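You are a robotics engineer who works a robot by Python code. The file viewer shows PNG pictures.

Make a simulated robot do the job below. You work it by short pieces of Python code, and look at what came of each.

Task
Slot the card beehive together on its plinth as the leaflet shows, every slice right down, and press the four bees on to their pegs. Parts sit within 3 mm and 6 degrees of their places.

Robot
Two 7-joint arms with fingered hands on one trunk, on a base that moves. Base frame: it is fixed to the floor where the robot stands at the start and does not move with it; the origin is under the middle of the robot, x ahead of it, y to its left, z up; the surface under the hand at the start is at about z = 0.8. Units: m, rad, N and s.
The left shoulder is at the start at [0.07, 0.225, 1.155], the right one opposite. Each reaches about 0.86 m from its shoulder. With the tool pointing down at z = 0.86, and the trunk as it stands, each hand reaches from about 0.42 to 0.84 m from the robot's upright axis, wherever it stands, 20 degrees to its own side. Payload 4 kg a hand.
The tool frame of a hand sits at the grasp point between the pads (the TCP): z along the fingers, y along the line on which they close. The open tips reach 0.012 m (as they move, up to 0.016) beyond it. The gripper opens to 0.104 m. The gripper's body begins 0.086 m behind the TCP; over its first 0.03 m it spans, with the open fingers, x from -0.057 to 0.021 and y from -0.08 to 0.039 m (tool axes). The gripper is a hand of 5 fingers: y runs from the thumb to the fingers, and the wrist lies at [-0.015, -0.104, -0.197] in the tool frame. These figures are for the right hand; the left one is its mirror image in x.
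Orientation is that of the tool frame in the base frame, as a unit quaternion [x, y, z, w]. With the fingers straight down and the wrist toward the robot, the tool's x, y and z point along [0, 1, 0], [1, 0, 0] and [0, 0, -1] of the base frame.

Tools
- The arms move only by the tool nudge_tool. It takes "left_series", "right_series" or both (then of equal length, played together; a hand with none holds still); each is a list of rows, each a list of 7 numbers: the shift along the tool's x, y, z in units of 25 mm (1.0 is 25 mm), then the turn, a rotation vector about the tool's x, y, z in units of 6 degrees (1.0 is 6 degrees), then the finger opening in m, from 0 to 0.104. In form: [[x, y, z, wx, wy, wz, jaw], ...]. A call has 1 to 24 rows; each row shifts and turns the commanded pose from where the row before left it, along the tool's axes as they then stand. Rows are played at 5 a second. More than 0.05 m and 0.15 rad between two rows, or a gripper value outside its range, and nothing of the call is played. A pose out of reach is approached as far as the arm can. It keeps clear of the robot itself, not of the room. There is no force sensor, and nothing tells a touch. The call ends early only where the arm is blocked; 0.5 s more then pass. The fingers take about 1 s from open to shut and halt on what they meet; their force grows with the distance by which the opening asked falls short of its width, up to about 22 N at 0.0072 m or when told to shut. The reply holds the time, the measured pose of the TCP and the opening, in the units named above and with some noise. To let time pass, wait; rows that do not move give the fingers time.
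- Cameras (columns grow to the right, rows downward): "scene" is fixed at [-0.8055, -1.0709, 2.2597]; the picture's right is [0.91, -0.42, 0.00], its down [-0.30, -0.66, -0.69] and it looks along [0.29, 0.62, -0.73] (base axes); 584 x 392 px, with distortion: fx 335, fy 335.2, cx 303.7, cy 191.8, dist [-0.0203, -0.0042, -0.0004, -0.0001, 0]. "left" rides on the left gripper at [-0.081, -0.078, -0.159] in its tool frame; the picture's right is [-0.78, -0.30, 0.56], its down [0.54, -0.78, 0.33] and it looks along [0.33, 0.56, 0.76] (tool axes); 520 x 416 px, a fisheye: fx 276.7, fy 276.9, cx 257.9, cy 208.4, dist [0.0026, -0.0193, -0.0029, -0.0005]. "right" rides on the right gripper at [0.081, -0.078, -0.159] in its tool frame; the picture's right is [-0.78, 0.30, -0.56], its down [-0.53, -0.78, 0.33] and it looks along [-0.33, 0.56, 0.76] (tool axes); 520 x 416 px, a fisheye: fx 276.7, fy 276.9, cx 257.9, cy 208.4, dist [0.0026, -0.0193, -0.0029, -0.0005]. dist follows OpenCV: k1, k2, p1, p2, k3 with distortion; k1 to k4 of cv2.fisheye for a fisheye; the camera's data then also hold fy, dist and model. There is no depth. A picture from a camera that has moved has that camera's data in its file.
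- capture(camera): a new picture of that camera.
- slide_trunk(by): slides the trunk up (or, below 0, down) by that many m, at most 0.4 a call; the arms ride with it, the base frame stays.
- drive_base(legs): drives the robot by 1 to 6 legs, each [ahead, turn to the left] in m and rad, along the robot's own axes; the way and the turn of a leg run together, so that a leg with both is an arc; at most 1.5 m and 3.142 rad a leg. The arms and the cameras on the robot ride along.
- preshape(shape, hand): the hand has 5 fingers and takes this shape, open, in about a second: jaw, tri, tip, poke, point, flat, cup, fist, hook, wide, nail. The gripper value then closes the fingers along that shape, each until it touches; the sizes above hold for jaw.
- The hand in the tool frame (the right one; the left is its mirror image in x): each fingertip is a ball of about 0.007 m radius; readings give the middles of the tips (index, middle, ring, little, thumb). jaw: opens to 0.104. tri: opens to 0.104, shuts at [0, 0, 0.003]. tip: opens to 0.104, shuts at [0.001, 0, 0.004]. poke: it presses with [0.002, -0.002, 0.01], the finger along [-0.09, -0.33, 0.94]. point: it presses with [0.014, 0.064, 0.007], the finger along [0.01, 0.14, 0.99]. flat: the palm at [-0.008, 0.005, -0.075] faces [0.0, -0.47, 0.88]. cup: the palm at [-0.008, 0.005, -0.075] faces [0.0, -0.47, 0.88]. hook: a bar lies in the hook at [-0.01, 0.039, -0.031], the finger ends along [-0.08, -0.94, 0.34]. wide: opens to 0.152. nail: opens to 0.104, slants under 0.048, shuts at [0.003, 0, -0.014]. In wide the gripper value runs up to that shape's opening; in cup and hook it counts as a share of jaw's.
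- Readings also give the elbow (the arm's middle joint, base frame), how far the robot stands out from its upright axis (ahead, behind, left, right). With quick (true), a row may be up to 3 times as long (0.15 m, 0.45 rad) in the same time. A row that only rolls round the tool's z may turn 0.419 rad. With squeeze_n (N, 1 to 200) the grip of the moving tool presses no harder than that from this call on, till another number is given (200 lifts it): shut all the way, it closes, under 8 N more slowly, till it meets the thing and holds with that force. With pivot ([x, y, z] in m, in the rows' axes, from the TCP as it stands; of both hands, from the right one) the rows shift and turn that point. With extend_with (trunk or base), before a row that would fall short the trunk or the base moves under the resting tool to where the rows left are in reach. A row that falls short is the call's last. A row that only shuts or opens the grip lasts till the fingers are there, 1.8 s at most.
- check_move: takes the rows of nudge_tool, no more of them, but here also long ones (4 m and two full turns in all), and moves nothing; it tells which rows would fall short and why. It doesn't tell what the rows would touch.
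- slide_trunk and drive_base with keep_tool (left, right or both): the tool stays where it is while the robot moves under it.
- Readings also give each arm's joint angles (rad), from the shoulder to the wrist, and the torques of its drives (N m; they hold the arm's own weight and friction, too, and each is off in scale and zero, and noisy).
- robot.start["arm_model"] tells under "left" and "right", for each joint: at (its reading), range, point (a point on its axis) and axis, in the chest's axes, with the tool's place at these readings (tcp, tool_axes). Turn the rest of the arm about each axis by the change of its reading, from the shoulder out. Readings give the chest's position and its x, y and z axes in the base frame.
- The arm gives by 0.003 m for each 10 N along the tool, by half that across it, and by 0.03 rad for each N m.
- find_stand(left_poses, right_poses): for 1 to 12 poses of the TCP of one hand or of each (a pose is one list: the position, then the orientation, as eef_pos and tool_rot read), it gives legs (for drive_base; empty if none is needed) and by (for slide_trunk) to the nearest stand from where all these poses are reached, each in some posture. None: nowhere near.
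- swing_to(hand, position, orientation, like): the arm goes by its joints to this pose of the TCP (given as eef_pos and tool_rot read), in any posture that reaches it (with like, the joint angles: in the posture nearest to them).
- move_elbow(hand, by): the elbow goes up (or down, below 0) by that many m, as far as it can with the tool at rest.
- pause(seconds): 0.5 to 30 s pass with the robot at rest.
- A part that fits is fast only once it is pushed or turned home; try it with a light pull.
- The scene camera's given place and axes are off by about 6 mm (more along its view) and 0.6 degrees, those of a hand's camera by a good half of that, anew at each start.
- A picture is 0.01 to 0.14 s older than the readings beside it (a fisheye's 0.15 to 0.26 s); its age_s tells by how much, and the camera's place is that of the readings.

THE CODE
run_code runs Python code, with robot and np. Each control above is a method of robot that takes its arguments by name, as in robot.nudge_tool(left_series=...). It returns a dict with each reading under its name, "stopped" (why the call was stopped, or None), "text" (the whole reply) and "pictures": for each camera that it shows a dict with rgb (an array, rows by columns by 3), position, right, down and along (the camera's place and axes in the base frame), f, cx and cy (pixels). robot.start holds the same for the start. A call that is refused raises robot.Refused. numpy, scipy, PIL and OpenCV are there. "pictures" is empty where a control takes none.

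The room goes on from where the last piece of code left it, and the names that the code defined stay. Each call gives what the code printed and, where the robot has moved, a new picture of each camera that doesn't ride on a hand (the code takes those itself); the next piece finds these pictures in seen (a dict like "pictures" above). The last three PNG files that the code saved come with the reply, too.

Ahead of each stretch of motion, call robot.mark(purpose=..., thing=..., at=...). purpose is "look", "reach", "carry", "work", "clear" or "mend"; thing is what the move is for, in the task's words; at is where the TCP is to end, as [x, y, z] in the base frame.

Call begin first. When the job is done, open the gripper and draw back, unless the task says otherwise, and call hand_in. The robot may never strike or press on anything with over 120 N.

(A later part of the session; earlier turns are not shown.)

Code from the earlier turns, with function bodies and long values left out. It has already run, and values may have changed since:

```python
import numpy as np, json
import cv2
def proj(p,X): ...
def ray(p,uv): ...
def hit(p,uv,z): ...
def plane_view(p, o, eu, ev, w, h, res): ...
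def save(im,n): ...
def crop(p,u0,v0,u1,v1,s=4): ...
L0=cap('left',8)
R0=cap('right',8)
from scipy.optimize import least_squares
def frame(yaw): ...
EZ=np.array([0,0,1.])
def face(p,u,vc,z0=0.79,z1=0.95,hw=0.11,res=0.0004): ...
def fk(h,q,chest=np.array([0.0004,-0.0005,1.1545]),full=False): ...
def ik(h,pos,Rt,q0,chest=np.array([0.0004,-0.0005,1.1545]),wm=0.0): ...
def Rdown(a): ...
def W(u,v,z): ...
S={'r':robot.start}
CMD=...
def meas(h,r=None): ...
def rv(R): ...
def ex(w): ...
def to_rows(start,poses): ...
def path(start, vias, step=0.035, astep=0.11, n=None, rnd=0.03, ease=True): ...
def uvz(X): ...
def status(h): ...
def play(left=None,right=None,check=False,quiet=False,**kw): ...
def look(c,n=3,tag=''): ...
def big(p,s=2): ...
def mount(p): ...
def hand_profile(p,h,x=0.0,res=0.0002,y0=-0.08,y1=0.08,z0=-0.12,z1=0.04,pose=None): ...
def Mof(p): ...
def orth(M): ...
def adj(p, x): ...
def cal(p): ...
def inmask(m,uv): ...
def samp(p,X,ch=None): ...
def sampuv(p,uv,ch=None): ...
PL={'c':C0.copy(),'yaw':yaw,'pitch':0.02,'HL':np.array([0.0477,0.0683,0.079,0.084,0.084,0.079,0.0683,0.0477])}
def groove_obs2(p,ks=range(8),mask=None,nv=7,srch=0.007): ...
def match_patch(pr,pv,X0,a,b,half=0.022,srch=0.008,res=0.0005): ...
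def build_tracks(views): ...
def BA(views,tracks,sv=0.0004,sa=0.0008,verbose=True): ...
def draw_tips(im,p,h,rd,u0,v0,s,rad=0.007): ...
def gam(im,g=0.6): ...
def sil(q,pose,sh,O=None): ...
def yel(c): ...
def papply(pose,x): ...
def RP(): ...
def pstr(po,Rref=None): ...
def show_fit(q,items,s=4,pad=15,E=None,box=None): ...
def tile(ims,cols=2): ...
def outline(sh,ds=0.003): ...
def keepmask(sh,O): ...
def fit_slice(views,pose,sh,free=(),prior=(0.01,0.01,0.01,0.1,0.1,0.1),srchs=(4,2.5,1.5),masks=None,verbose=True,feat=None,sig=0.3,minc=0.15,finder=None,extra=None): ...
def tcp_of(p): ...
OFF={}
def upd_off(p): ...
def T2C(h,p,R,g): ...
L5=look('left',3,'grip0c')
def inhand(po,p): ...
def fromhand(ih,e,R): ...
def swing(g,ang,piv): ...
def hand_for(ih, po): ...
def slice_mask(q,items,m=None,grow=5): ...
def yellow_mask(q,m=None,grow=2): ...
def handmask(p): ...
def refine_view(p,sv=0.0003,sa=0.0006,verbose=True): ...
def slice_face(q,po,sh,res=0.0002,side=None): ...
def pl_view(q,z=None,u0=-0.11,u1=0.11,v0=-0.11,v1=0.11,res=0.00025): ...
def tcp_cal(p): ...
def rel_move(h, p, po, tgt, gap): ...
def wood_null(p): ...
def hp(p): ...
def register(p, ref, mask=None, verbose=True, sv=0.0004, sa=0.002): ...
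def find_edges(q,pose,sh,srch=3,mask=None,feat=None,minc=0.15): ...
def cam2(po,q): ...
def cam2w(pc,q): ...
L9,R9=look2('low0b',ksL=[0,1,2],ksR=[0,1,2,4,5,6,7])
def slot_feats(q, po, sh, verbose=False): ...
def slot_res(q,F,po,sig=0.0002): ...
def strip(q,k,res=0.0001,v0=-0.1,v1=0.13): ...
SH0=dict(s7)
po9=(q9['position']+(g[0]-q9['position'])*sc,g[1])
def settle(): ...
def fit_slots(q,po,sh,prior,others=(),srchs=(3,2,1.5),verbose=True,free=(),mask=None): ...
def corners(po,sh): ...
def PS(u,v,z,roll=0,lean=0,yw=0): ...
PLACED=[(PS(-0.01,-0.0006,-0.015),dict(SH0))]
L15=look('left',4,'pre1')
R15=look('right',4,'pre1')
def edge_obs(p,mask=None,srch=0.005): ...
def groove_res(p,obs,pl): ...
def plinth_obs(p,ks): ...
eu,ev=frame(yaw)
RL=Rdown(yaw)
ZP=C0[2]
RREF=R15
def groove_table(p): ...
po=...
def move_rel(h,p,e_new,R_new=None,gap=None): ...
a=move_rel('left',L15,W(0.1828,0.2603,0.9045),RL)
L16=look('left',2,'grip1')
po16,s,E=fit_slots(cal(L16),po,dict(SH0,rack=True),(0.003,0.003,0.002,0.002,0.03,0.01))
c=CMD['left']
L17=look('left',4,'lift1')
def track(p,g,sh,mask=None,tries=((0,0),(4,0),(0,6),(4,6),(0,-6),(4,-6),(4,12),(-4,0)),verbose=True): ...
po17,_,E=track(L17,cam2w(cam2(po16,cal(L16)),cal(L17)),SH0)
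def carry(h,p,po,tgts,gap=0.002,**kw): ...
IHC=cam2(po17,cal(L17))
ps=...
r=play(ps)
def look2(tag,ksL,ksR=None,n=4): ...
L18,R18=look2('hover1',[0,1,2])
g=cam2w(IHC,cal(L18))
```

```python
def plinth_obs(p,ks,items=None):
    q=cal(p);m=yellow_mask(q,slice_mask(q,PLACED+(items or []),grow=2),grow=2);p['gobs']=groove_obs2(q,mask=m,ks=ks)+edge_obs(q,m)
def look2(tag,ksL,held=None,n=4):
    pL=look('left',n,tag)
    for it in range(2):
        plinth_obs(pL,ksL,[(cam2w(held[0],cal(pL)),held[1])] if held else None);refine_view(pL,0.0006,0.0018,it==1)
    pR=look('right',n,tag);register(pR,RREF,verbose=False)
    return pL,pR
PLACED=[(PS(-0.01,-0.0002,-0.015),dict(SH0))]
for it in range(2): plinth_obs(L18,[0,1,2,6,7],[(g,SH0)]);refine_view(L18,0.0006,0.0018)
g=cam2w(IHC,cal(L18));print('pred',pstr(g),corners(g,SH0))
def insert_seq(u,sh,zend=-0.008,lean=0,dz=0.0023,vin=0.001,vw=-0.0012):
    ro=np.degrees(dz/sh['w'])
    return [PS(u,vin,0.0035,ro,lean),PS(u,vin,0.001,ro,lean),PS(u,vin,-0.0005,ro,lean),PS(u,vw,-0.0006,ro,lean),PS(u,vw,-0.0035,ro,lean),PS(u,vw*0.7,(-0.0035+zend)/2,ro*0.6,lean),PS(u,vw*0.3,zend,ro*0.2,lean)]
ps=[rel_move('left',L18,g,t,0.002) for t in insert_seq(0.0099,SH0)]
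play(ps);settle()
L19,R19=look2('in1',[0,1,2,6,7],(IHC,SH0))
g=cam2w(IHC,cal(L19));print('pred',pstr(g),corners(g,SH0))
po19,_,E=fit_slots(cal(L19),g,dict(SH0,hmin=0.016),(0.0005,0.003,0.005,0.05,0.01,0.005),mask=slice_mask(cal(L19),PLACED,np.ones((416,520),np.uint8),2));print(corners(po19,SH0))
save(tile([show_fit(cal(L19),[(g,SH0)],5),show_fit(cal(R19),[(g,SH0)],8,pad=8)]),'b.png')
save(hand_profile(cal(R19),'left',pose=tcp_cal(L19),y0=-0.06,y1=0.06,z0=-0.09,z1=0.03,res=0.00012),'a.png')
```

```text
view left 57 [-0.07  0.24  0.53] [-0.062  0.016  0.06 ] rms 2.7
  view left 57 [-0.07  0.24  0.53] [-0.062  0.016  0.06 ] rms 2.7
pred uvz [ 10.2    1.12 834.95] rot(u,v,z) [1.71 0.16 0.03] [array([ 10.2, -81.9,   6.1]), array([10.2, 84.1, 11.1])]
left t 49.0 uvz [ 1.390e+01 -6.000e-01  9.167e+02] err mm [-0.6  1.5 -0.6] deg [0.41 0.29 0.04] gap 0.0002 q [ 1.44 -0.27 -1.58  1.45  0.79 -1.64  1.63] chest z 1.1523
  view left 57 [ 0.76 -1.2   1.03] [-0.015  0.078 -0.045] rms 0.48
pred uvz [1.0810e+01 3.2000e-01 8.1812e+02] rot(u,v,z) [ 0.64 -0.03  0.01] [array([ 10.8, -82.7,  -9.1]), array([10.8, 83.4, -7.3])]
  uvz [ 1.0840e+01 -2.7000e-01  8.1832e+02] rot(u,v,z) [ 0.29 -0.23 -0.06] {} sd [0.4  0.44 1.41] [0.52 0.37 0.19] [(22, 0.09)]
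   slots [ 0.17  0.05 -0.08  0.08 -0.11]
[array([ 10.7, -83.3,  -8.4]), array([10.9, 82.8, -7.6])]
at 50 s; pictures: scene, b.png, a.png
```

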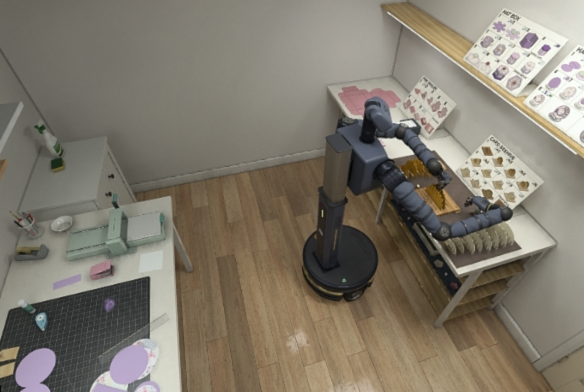

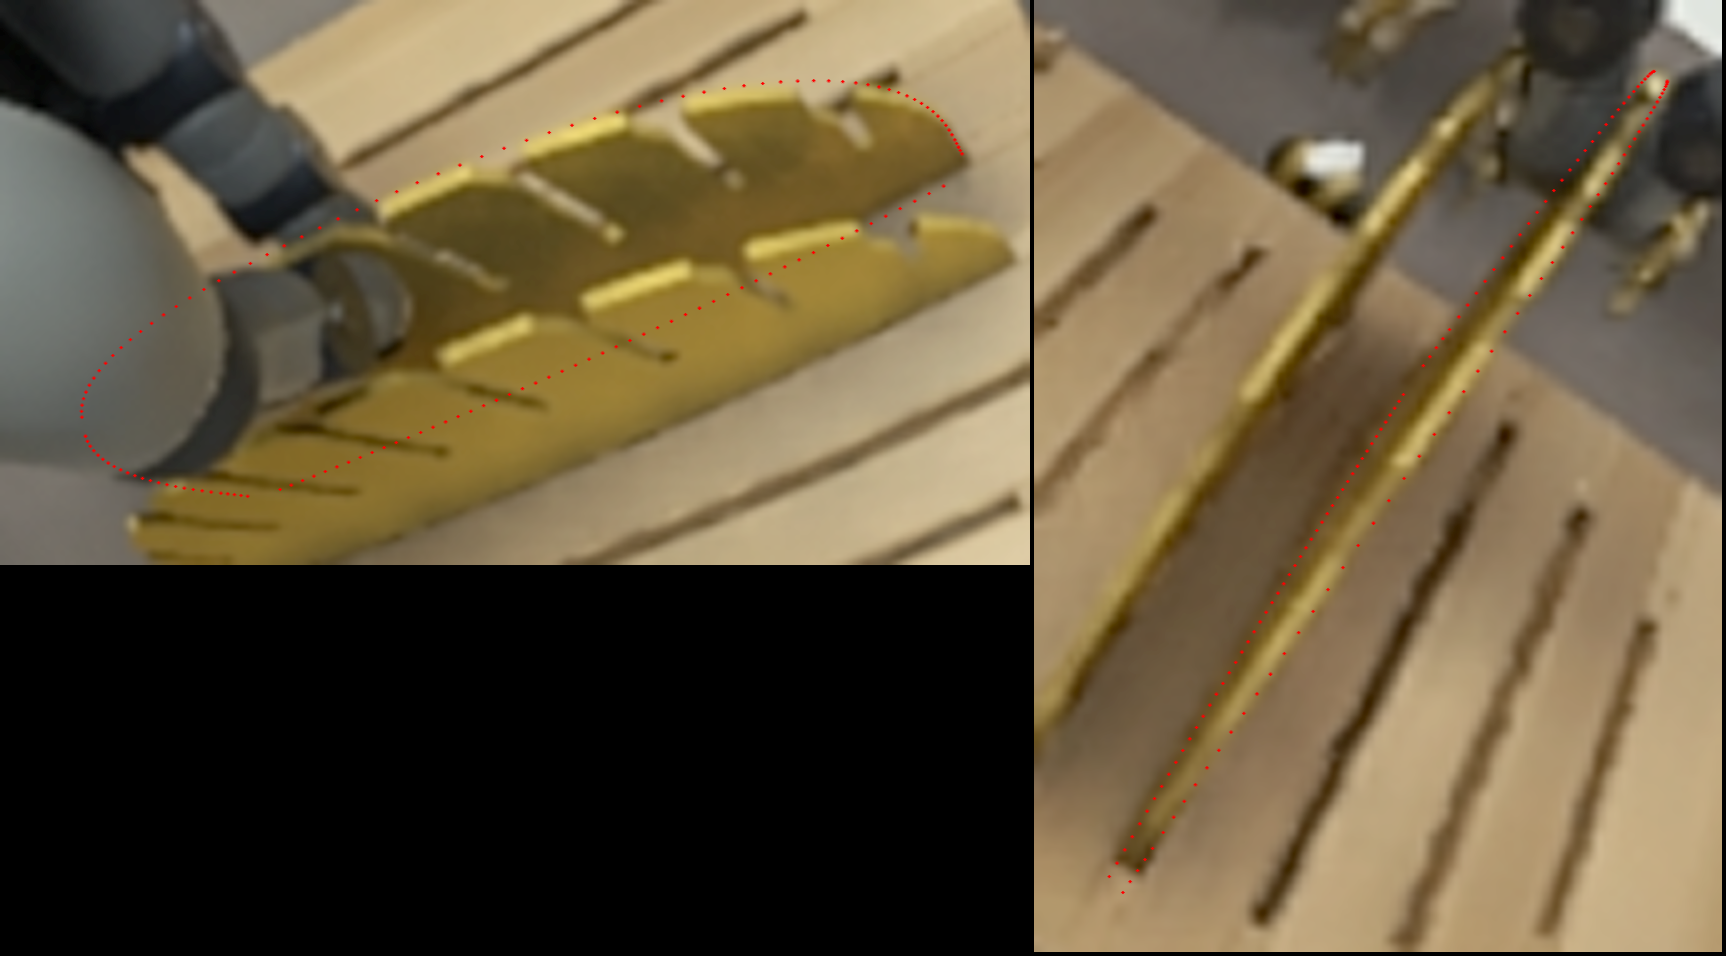

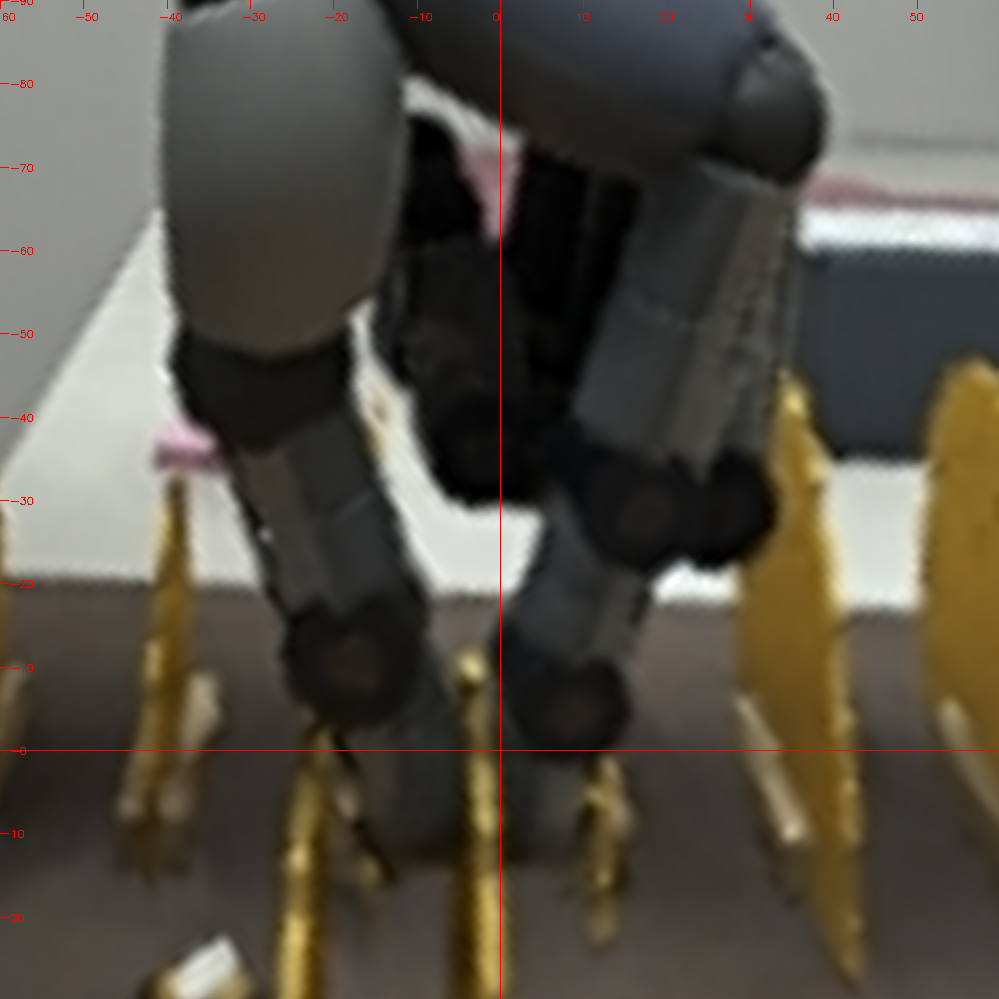

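```python
VS=[L0,L15,L16,L17,L5,R0,R15,L9,L19]
qs=[cal(p) for p in VS];ms=[handmask(p) for p in VS]
ms[3]=slice_mask(qs[3],[(po17,SH0)],ms[3],3);ms[6]=slice_mask(qs[6],PLACED,ms[6],3);ms[7]=slice_mask(qs[7],[(po9,SH0)],ms[7],3);ms[8]=slice_mask(qs[8],PLACED+[(po19,SH0)],ms[8],3)
WY=[0.083,0.083,0.0782,0.0782,0.0674,0.0674,0.0468,0.0468];HY=[0.0883,0.0883,0.085,0.085,0.077,0.077,0.057,0.057]
YR={}
for i in range(2,8):
    sh={'kind':'Y','w':WY[i],'T':0.015,'k':HY[i]/WY[i],'t':0.0025,'e':2.25,'rack':True}
    po,s,E=fit_slice(qs,(W(0.2272-0.0462*i,0.2593,0.8058),RP()),sh,free=('k','e'),masks=ms,prior=(0.003,0.003,0.0003,0.001,0.003,0.004),srchs=(3,2.5,2,1.5))
    top=po[0]+po[1][:,2]*(s['T']+s['k']*s['w']);print('   top',(uvz(top)*1e3).round(1),'H',round(s['k']*s['w'],4))
    YR[i]=(po,s)
it=list(YR.values())
save(show_fit(qs[3],it[:3],4),'a.png');save(tile([show_fit(qs[6],it,6),show_fit(qs[7],it,5)],1),'b.png')
```

```text
uvz [134.84 259.49 806.16] rot(u,v,z) [-0.01 -1.46  0.08] {'k': 1.0662, 'e': 2.223} sd [0.04 0.05 0.23] [0.06 0.03 0.02] [(25, 0.62), (36, 0.12), (73, 0.25), (74, 0.22), (73, 0.06), (17, 0.15), (60, 0.15), 0, 0]
   top [132.3 259.5 904.5] H 0.0834
  uvz [ 88.09 259.27 806.09] rot(u,v,z) [ 0.   -1.31  0.08] {'k': 1.0967, 'e': 2.1964} sd [0.04 0.05 0.26] [0.06 0.04 0.02] [(7, 0.86), (74, 0.2), (73, 0.15), (74, 0.11), (24, 0.22), (19, 0.36), (65, 0.36), 0, 0]
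   top [ 85.8 259.3 906.8] H 0.0858
  uvz [ 42.87 258.93 806.37] rot(u,v,z) [ 0.01  0.07 -0.07] {'k': 1.1373, 'e': 2.3516} sd [0.11 0.07 0.27] [0.06 0.1  0.07] [(12, 0.58), (28, 0.16), (23, 0.28), (31, 0.17), 0, (16, 0.08), (49, 0.2), (16, 0.35), 0]
   top [ 43.  258.9 898. ] H 0.0767
  uvz [ -2.94 258.06 806.15] rot(u,v,z) [ 0.01 -0.09 -0.08] {'k': 1.1642, 'e': 2.3293} sd [0.1  0.19 0.29] [0.06 0.1  0.06] [(52, 0.12), (2, 0.64), 0, (6, 0.87), 0, (18, 0.17), 0, (34, 0.08), (19, 0.4)]
   top [ -3.1 258.  899.6] H 0.0785
  uvz [-48.84 257.15 805.86] rot(u,v,z) [ 0.   -0.01 -0.2 ] {'k': 1.1849, 'e': 2.4058} sd [0.12 0.23 0.3 ] [0.06 0.14 0.09] [(31, 0.15), 0, 0, 0, 0, 0, (29, 0.43), (37, 0.12), (17, 0.59)]
   top [-48.9 257.1 876.3] H 0.0555
  uvz [-95.1  254.27 805.8 ] rot(u,v,z) [ 0.    0.11 -0.22] {'k': 1.1959, 'e': 2.1379} sd [0.3  1.97 0.3 ] [0.06 0.16 0.14] [0, 0, 0, 0, 0, 0, (33, 0.12), 0, (14, 0.19)]
   top [-95.  254.3 876.8] H 0.056
at 50 s; pictures: a.png, b.png
```

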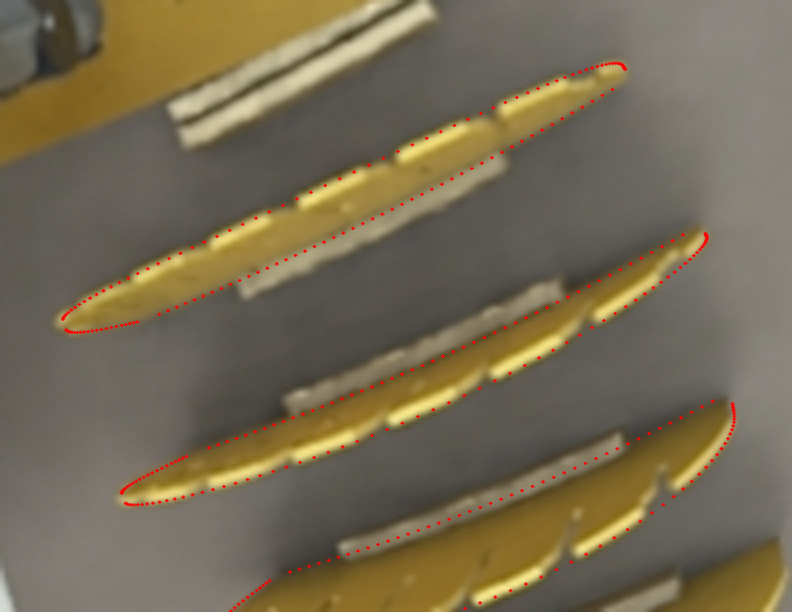

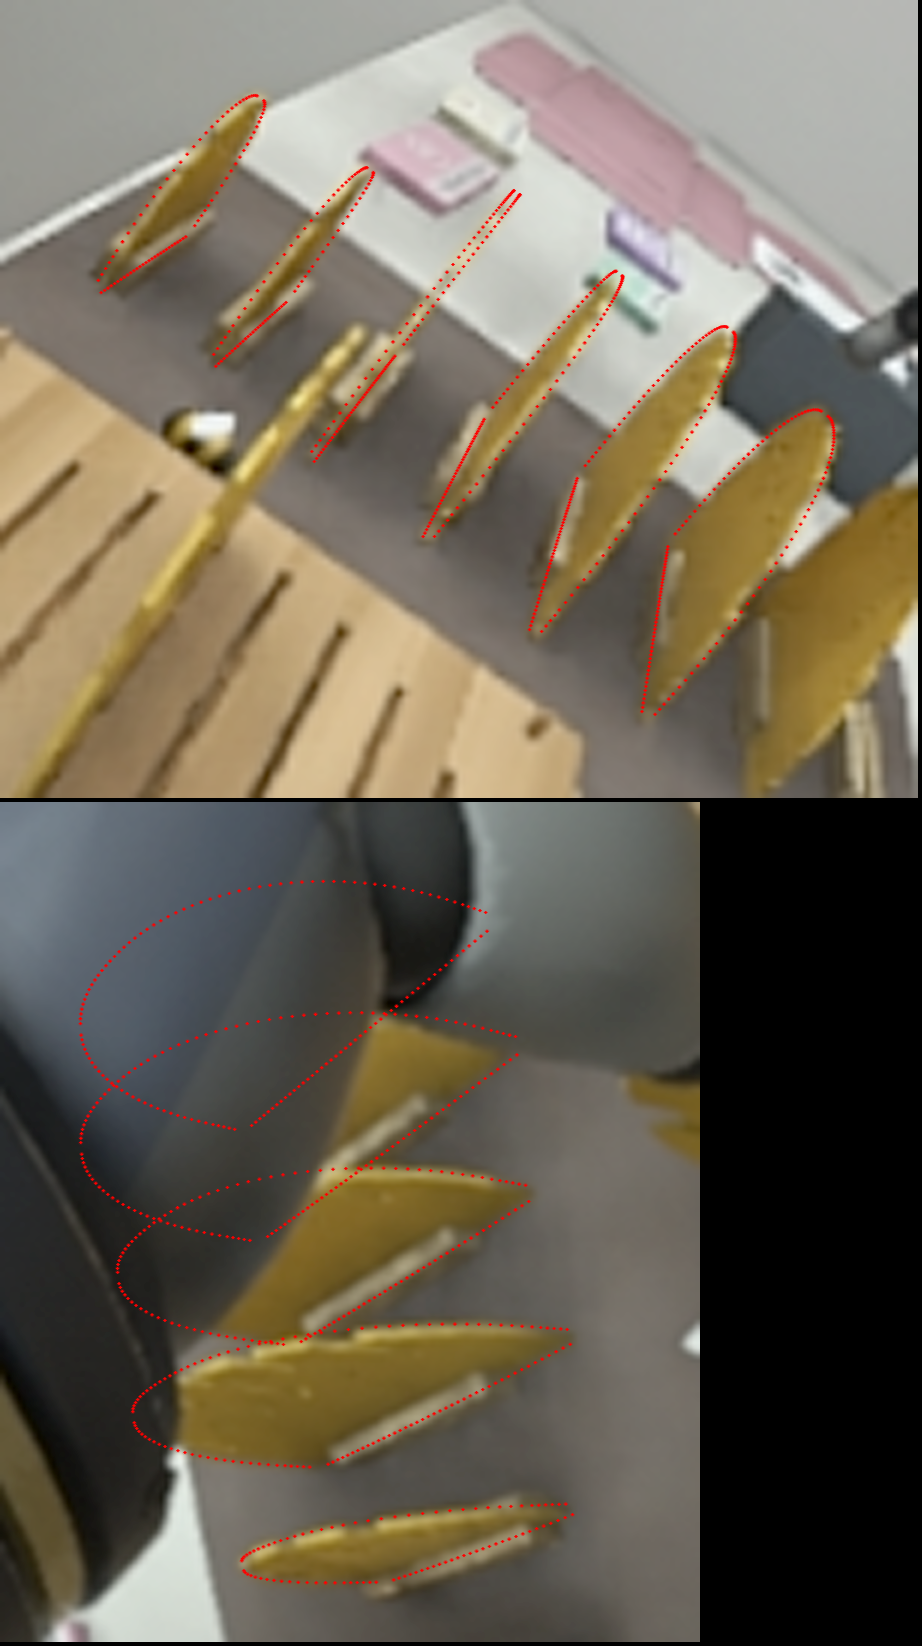

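```python
def cmd_abs(h,e,R,g): return T2C(h,e,R,g)
OFF['left']=(np.array([-0.0015,0.0013,0.0]),ex(np.radians([0.15,0.25,-0.1])))
def release_and_go(i,du,thing,nextthing,gapr=0.008,lift=0.04,zc=0.955):
    c=CMD['left'];e=c[0]+OFF['left'][0]
    robot.mark(purpose='clear',thing=thing,at=(e+lift*EZ).tolist())
    play([(c[0]+du*eu+0.001*EZ,c[1],gapr),(c[0]+du*eu+0.002*EZ,c[1],gapr)],quiet=True)
    po,s=YR[i];top=uvz(po[0]+po[1][:,2]*(s['T']+s['k']*s['w']))
    robot.mark(purpose='reach',thing=nextthing,at=W(top[0]+0.002,top[1],top[2]-0.004).tolist())
    c=CMD['left'];d=uvz(c[0]);z1=max(zc,d[2]+0.025)
    ps=path(c,[(c[0]+(z1-d[2])*EZ,c[1],gapr+0.002),cmd_abs('left',W(d[0]+(top[0]-d[0])*0.8,0.2,max(top[2]+0.04,0.94)),RL,0.016),cmd_abs('left',W(top[0]+0.002,top[1],top[2]+0.02),RL,0.018)],rnd=0.022)
    play(ps);settle()
    pL=look('left',3,'pre%d'%i);pR=look('right',4,'pre%d'%i);register(pR,RREF,verbose=False)
    return pL,pR
L20,R20=release_and_go(2,0.002,'second large yellow slice','third yellow slice')
PLACED.append((PS(0.01,-0.0002,-0.015),dict(SH0)))
def check_placed(pR,items):
    out=[]
    for po,sh in items:
        out.append(show_fit(cal(pR),[(po,sh)],8,pad=8))
    return out
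def top_zoom(pR,items,s=14):
    q=cal(pR);U=np.vstack([sil(q,po,sh)[1] for po,sh in items]);u0,v0=U.min(0).astype(int)-6;u1,v1=U.max(0).astype(int)+6
    return show_fit(q,items,s,box=(int(u0),int(v0),int(u1),int(v1)))
save(top_zoom(R20,PLACED,9),'b.png')
po,s,E=fit_slots(cal(L20),YR[2][0],YR[2][1],(0.002,0.002,0.0005,0.002,0.02,0.005));print(uvz(po[0]+po[1][:,2]*(s['T']+s['k']*s['w'])),uvz(tcp_cal(L20)[0]))
save(show_fit(cal(L20),[(po,s)],6,E=E[0]),'a.png')
```

```text
left t 53.4 uvz [134.  260.5 924.1] err mm [-1.7  2.3 -0.4] deg [0.21 0.   0.23] gap 0.0175 q [ 1.44  0.41 -1.5   1.61  0.87 -1.29  1.14] chest z 1.1536
  uvz [134.71 259.49 807.28] rot(u,v,z) [-0.22 -1.42  0.02] {} sd [0.14 0.1  0.4 ] [0.09 0.11 0.07] [(36, 0.14)]
   slots [-0.11  0.54]
[0.13226945 0.2598732  0.90561741] [0.13410765 0.25952843 0.92378607]
at 54 s; pictures: scene, b.png, a.png
```

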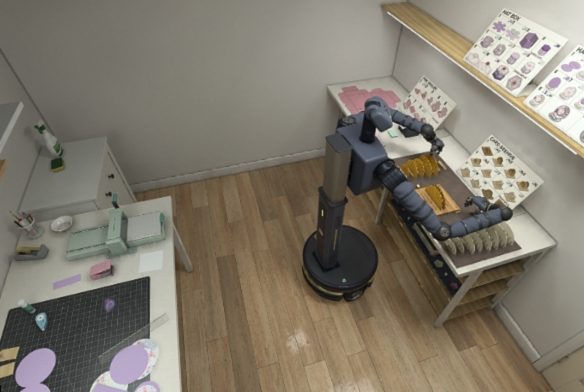

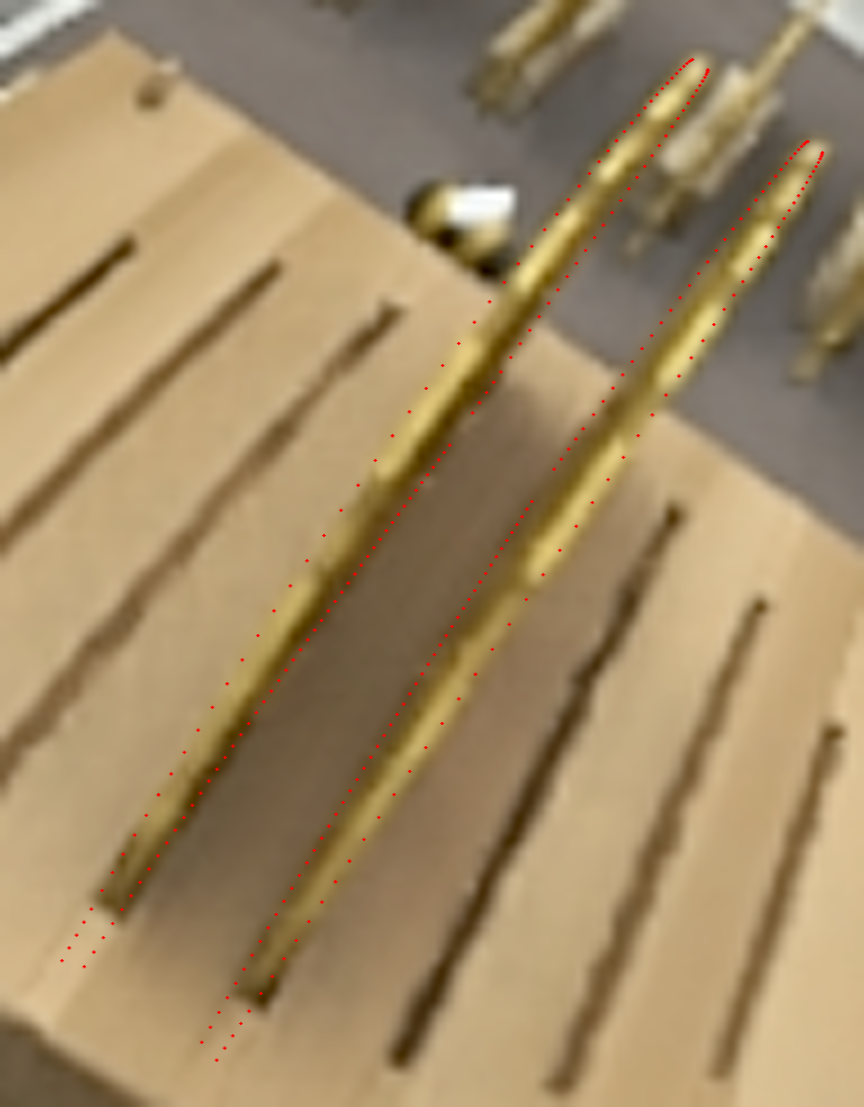

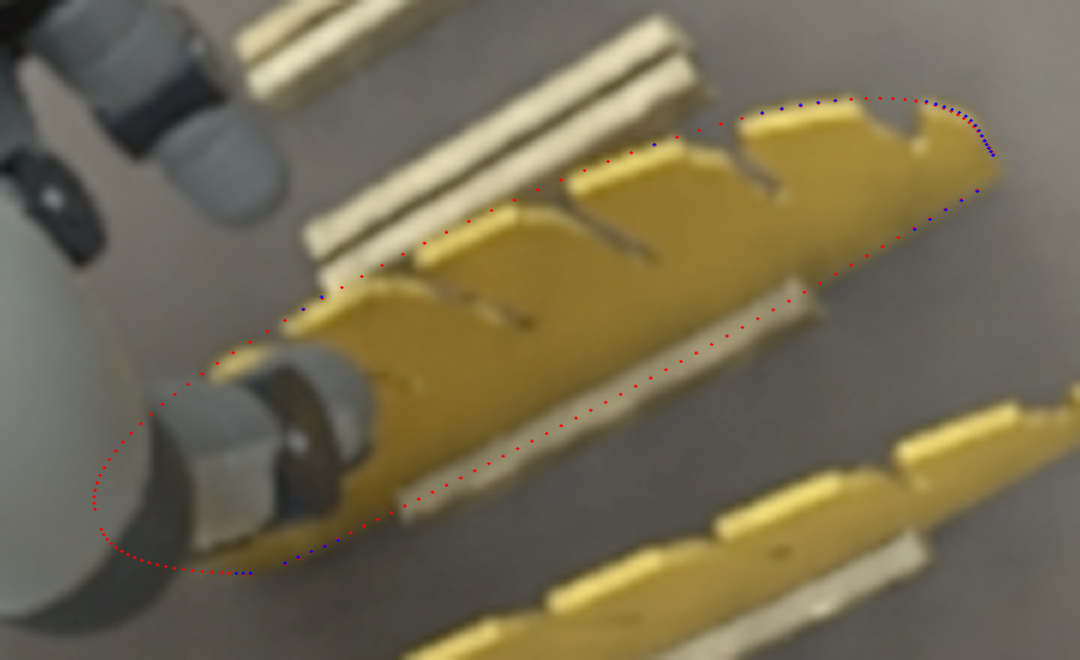

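```python
def pick(pL,po,s,thing,dest,depth=0.0045,lift=0.048):
    top=uvz(po[0]+po[1][:,2]*(s['T']+s['k']*s['w']))
    a=move_rel('left',pL,W(top[0]+0.0023,top[1]+0.0004,top[2]-depth),RL);c=CMD['left']
    ps=[(c[0]+(a[0]-c[0])*f,a[1],g) for f,g in((0.3,0.016),(0.7,0.014),(0.95,0.012),(1,0.012))]+[(a[0],a[1],0.002)]
    r=play(ps,squeeze_n=4,quiet=True);print(r['left_fingertips'][0],r['left_fingertips'][4],r['left_finger_gap'])
    robot.mark(purpose='carry',thing=thing,at=dest.tolist())
    c=CMD['left'];play(path(c,[(c[0]+lift*EZ,c[1],0.002)],n=5));settle()
    p=look('left',4,'lift');g=(po[0]+lift*EZ,RP())
    return p,g
L21,g=pick(L20,po,s,'third yellow slice',W(0.032,0,0.912))
SH1=dict(s,rack=False)
po21,_,E=track(L21,g,SH1,tries=((0,0),(0,-4),(3,-4),(0,-8),(0,4),(4,4)))
po21b,SH1b,E=fit_slots(cal(L21),po21,SH1,(0.005,0.005,0.004,0.05,0.1,0.15),free=('k','e'),srchs=(2,1.5))
print(uvz(tcp_cal(L21)[0]))
save(show_fit(cal(L21),[(po21b,SH1b)],6,E=E[0]),'a.png');save(slice_face(cal(L21),po21b,SH1b),'b.png')
```

```text
[-0.0021, 0.0027, 0.0043] [0.0001, -0.0088, 0.0028] 0.0
left t 57.3 uvz [133.8 260.1 950.7] err mm [-2.5  1.3  0.9] deg [ 0.24  0.15 -0.12] gap 0.0 q [ 1.48  0.41 -1.47  1.6   0.92 -1.32  1.1 ] chest z 1.1561
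  uvz [125.06 260.2  855.3 ] rot(u,v,z) [-1.02  6.08 -7.23] {} sd [0.16 0.15 0.44] [0.14 0.09 0.06] [(63, 0.15)]
   slots [ 1.17 -0.34]
  uvz [122.63 259.14 864.71] rot(u,v,z) [-3.54 11.76 -8.37] {'k': 0.8473, 'e': 2.1705} sd [0.58 0.3  1.6 ] [0.54 1.07 0.26] [(63, 0.08)]
   slots [ 0.58 -0.15]
[0.13456474 0.26082349 0.95075941]
at 58 s; pictures: scene, a.png, b.png
```

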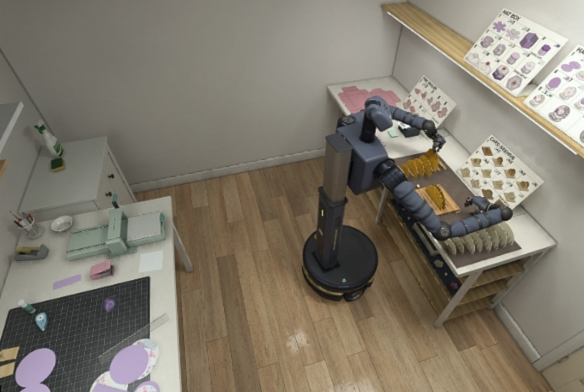

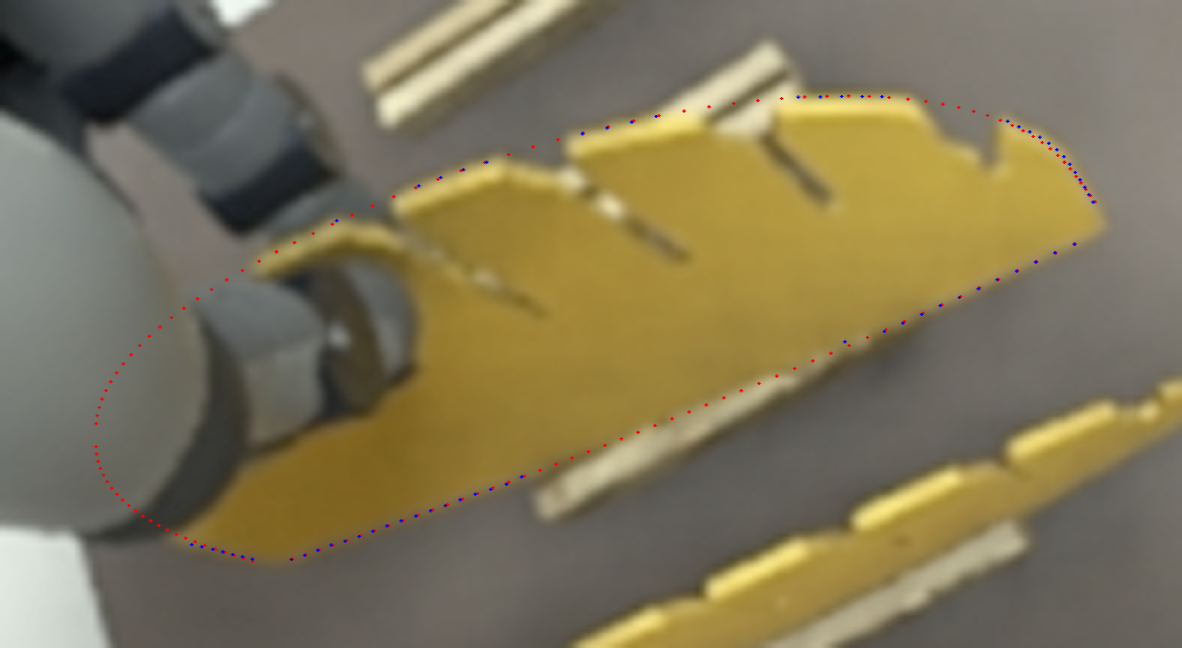

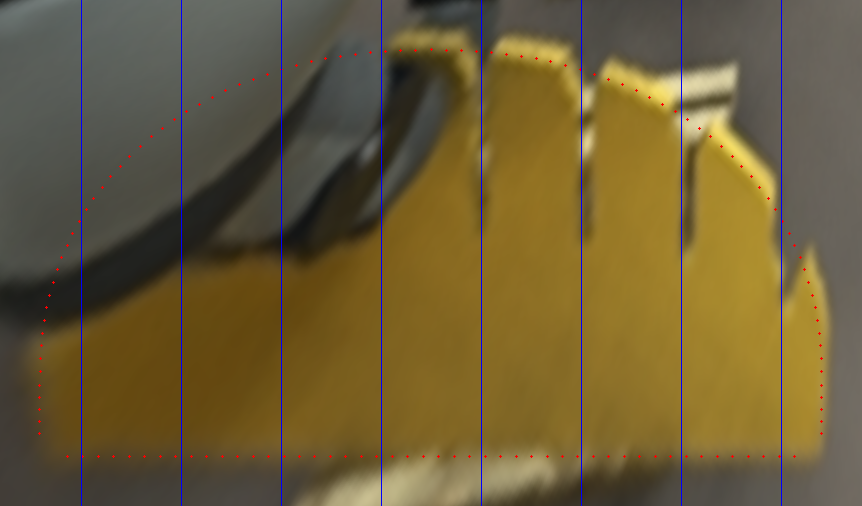

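```python
def dome_shape(d,kind='Y',R=0.08375,H0=0.0886,e0=2.31):
    w=np.sqrt(R*R-d*d);H=H0*(1-(d/R)**e0)**(1/e0);s=w*np.cos(np.linspace(0.1,np.pi/2,30));h=H0*(1-(np.hypot(s,d)/R)**e0)**(1/e0)
    e=least_squares(lambda e:((s/w)**e[0]+(h/H)**e[0])**(1/e[0])-1,[2.3]).x[0]
    return {'kind':kind,'w':float(w),'T':0.015 if kind=='Y' else 0.0,'k':float(H/w),'e':float(e),'t':0.0025}
SHY={j:dome_shape(0.01+0.02*j) for j in range(4)};print(SHY)
def slot_feats(q,po,sh,verbose=False):
    out=[];m=handmask(q);d=po[1].T@(q['position']-po[0])
    for c in np.arange(-0.07,0.071,0.02):
        if abs(c)>sh['w']-0.005: continue
        if abs((c-d[1])/d[0])>1.0: continue
        e=sh['e'];top=sh['k']*sh['w']*(1-abs(c/sh['w'])**e)**(1/e)
        h0,h1=(sh['T']+top*0.5+0.006,sh['T']+top-0.012) if sh['kind']=='Y' else (0.008,top*0.5-0.004)
        if h1-h0<0.004: continue
        for hh in np.array_split(np.linspace(h0,h1,15),3 if h1-h0>0.012 else 1):
            ss=np.arange(-0.006,0.00601,0.0002);X=po[0]+(c+ss)[:,None,None]*po[1][:,1]+hh[None,:,None]*po[1][:,2]
            if not inmask(m,proj(q,X)).all(): continue
            C=samp(q,X);f=(ss-ss[3])/(ss[-4]-ss[3]);B=C[:6].mean(0)[None]*(1-f)[:,None,None]+C[-6:].mean(0)[None]*f[:,None,None]
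            g=np.linalg.norm(C-B,axis=2).mean(1);g=g-np.interp(ss,[ss[3],ss[-4]],[g[:6].mean(),g[-6:].mean()])
            if g.max()<22 or np.linalg.norm(C[:6].mean((0,1))-C[-6:].mean((0,1)))>22: continue
            ww=np.clip(g-0.45*g.max(),0,None);sc=(ww*ss).sum()/ww.sum()
            out.append((c,hh.mean(),proj(q,po[0]+(c+sc)*po[1][:,1]+hh.mean()*po[1][:,2])))
            if verbose: print(round(c,3),round(hh.mean(),3),round(sc*1e3,2),round(g.max()))
    return out
def slot_res(q,F,po,sig=0.0002):
    if not F: return np.zeros(0)
    d=ray(q,np.array([f[2] for f in F]));t=((po[0]-q['position'])@po[1][:,0])/(d@po[1][:,0]);X=q['position']+t[:,None]*d
    r=((X-po[0])@po[1][:,1]-np.array([f[0] for f in F]))/sig
    return np.sign(r)*2*np.sqrt(np.log1p((r/2)**2))
SH1=SHY[1]
po21,_,E=fit_slots(cal(L21),po21,SH1,(0.005,0.005,0.004,0.05,0.1,0.15),srchs=(2,1.5))
R21=look('right',4,'lift2');register(R21,RREF,verbose=False)
save(tile([show_fit(cal(L21),[(po21,SH1)],5,E=E[0]),show_fit(cal(R21),[(po21,SH1)],8,pad=8)]),'a.png');save(slice_face(cal(L21),po21,SH1),'b.png')
```

```text
{0: {'kind': 'Y', 'w': 0.08315084184781295, 'T': 0.015, 'k': 1.062123277096083, 'e': 2.2979270549035733, 't': 0.0025}, 1: {'kind': 'Y', 'w': 0.07819247086516708, 'T': 0.015, 'k': 1.0860430332338915, 'e': 2.2513759993614286, 't': 0.0025}, 2: {'kind': 'Y', 'w': 0.06718677325188345, 'T': 0.015, 'k': 1.1274080578063066, 'e': 2.2068259048885226, 't': 0.0025}, 3: {'kind': 'Y', 'w': 0.045978935394373824, 'T': 0.015, 'k': 1.2066997744518781, 'e': 2.1709583669323633, 't': 0.0025}}
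  uvz [124.68 259.66 856.72] rot(u,v,z) [-0.72  5.27 -7.22] {} sd [0.14 0.12 0.4 ] [0.12 0.08 0.06] [(63, 0.1)]
   slots [ 0.27  0.02 -0.06  0.21 -0.06 -0.56  0.21]
at 58 s; pictures: a.png, b.png
```

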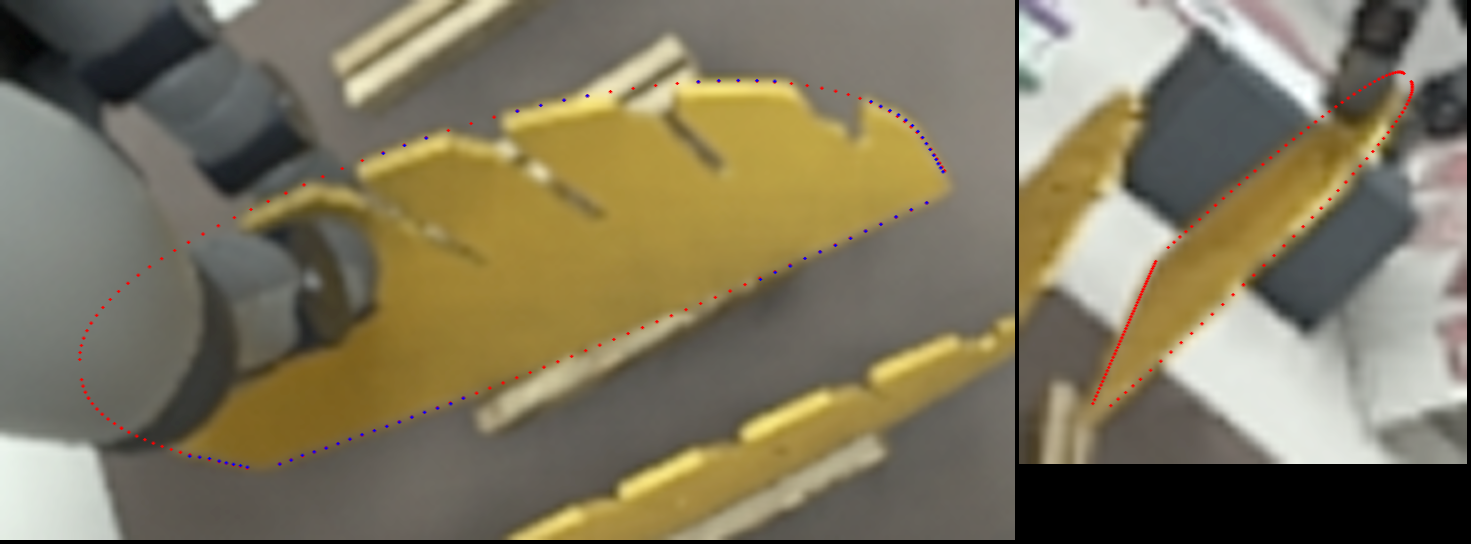

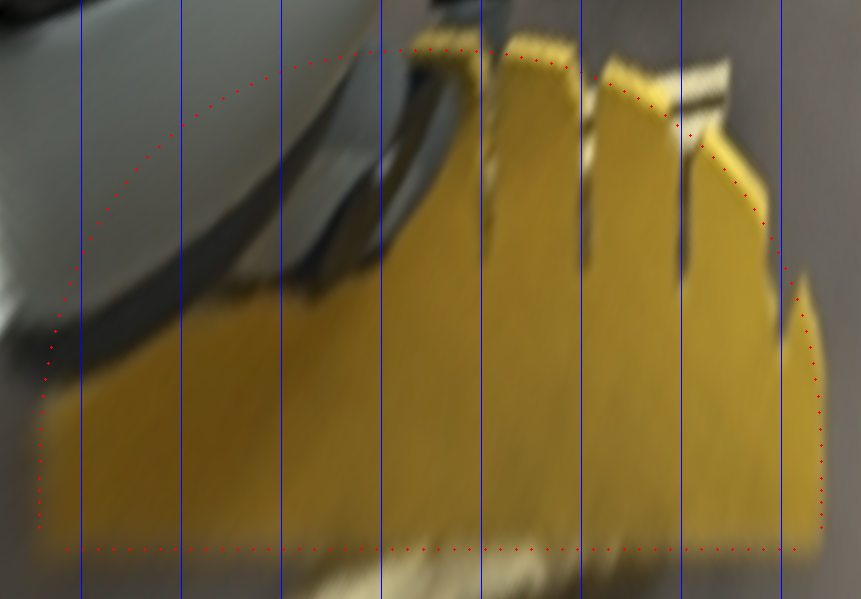

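```python
def dense(tgts,n=12):
    out=[]
    for a,b in zip(tgts[:-1],tgts[1:]):
        for f in np.linspace(0,1,n): out.append((a[0]+(b[0]-a[0])*f,a[1]@ex(rv(a[1].T@b[1])*f)))
    return out
def clearance(poses,sh,obst):
    O=outline(sh);best=(9,None)
    ss,hh=np.meshgrid(np.linspace(-1,1,21),np.linspace(0,1,6));top=sh['T']+sh['k']*sh['w']*(1-np.abs(ss)**sh['e'])**(1/sh['e'])
    Pn=np.vstack([O[:,:2],np.c_[(ss*sh['w']).ravel(),(hh*top).ravel()]])
    for i,po in enumerate(poses):
        X=po[0]+Pn[:,0:1]*po[1][:,1]+Pn[:,1:2]*po[1][:,2]
        for j,(p2,s2) in enumerate(obst):
            D=(X-p2[0])@p2[1];hh_=np.maximum(D[:,2]-s2['T'],0)/s2['k'];rr=(np.abs(D[:,1])**s2['e']+hh_**s2['e'])**(1/s2['e'])
            d=np.hypot(np.maximum(np.abs(D[:,0])-0.0025,0),np.maximum(rr-s2['w'],0)).min()
            if d<best[0]: best=(d,(i,j))
    return best
def slice_path(ps,h,p,po):
    # where the held slice goes along commanded poses ps
    e,R=tcp_cal(p);c=CMD[h];out=[po]
    for a in ps:
        dR=a[1]@c[1].T;out.append((e+(a[0]-c[0])+dR@(po[0]-e),dR@po[1]))
    return dense(out,4)
def hover_pose(u,sh,lean=0): return PS(u,0.001,0.0085,np.degrees(0.0023/sh['w']),lean)
IHC=cam2(po21,cal(L21))
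ps=carry('left',L21,po21,[PS(0.128,0.12,0.032),PS(0.09,0.035,0.030,0.8),PS(0.04,0.004,0.022,1.6),hover_pose(0.03,SH1)],rnd=0.028,step=0.032)
cl=clearance(slice_path(ps,'left',L21,po21),SH1,PLACED+[YR[i] for i in range(3,8)]);print(cl,len(ps))
assert cl[0]>0.009
r=play(ps);settle()
L22,R22=look2('hover2',[0,1,2,7],(IHC,SH1))
g=cam2w(IHC,cal(L22));print('pred',pstr(g),corners(g,SH1))
save(tile([show_fit(cal(L22),[(g,SH1)],5),show_fit(cal(R22),[(g,SH1)],8,pad=8)]),'b.png')
def strip2(q,k,po,sh,v0=None,v1=None):
    u=(k-3.5)*0.02;v0=-PL['HL'][k]-0.012;v1=v0+0.08;rv_=0.0001;ru=0.00005
    im=plane_view(q,W(u+0.012,v1,ZP),-ev,-eu*0.5,v1-v0,0.048,rv_).copy();im=gam(im,0.7)
    for du in np.arange(-0.01,0.0101,0.001): j=int(round((0.012-du)/ru));cv2.line(im,(im.shape[1]-(40 if abs(du)<1e-6 else 15),j),(im.shape[1],j),(255,0,0),1)
    O=outline(sh);O=np.vstack([O,[[-sh['w'],h,-1,0,2] for h in np.arange(0,0.012,0.001)]])
    for sg,col in((-1,(255,0,0)),(1,(0,0,255))):
        X=po[0]+O[:,0:1]*po[1][:,1]+O[:,1:2]*po[1][:,2]+sg*sh['t']/2*po[1][:,0];X=X[O[:,4]!=1]
        Y=hit(q,proj(q,X),ZP)
        for y in Y:
            d=uvz(y);cv2.circle(im,(int((v1-d[1])/rv_),int((u+0.012-d[0])/ru)),1,col,-1)
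    return im
save(strip2(cal(R22),5,g,SH1),'c.png')
```

```text
(np.float64(0.017499999999999936), (47, 1)) 12
left t 60.6 uvz [ 31.   -2.4 927.7] err mm [-1.9  0.7 -0.7] deg [-0.11  0.26 -0.06] gap 0.0 q [ 1.44 -0.32 -1.58  1.39  0.71 -1.68  1.63] chest z 1.1557
  view left 47 [ 0.04 -0.8   0.26] [-0.016  0.009  0.025] rms 0.54
pred uvz [2.9480e+01 4.8000e-01 8.3375e+02] rot(u,v,z) [1.4  0.01 0.02] [array([ 29.5, -77.7,   5.5]), array([29.4, 78.7,  9.3])]
at 61 s; pictures: scene, b.png, c.png
```

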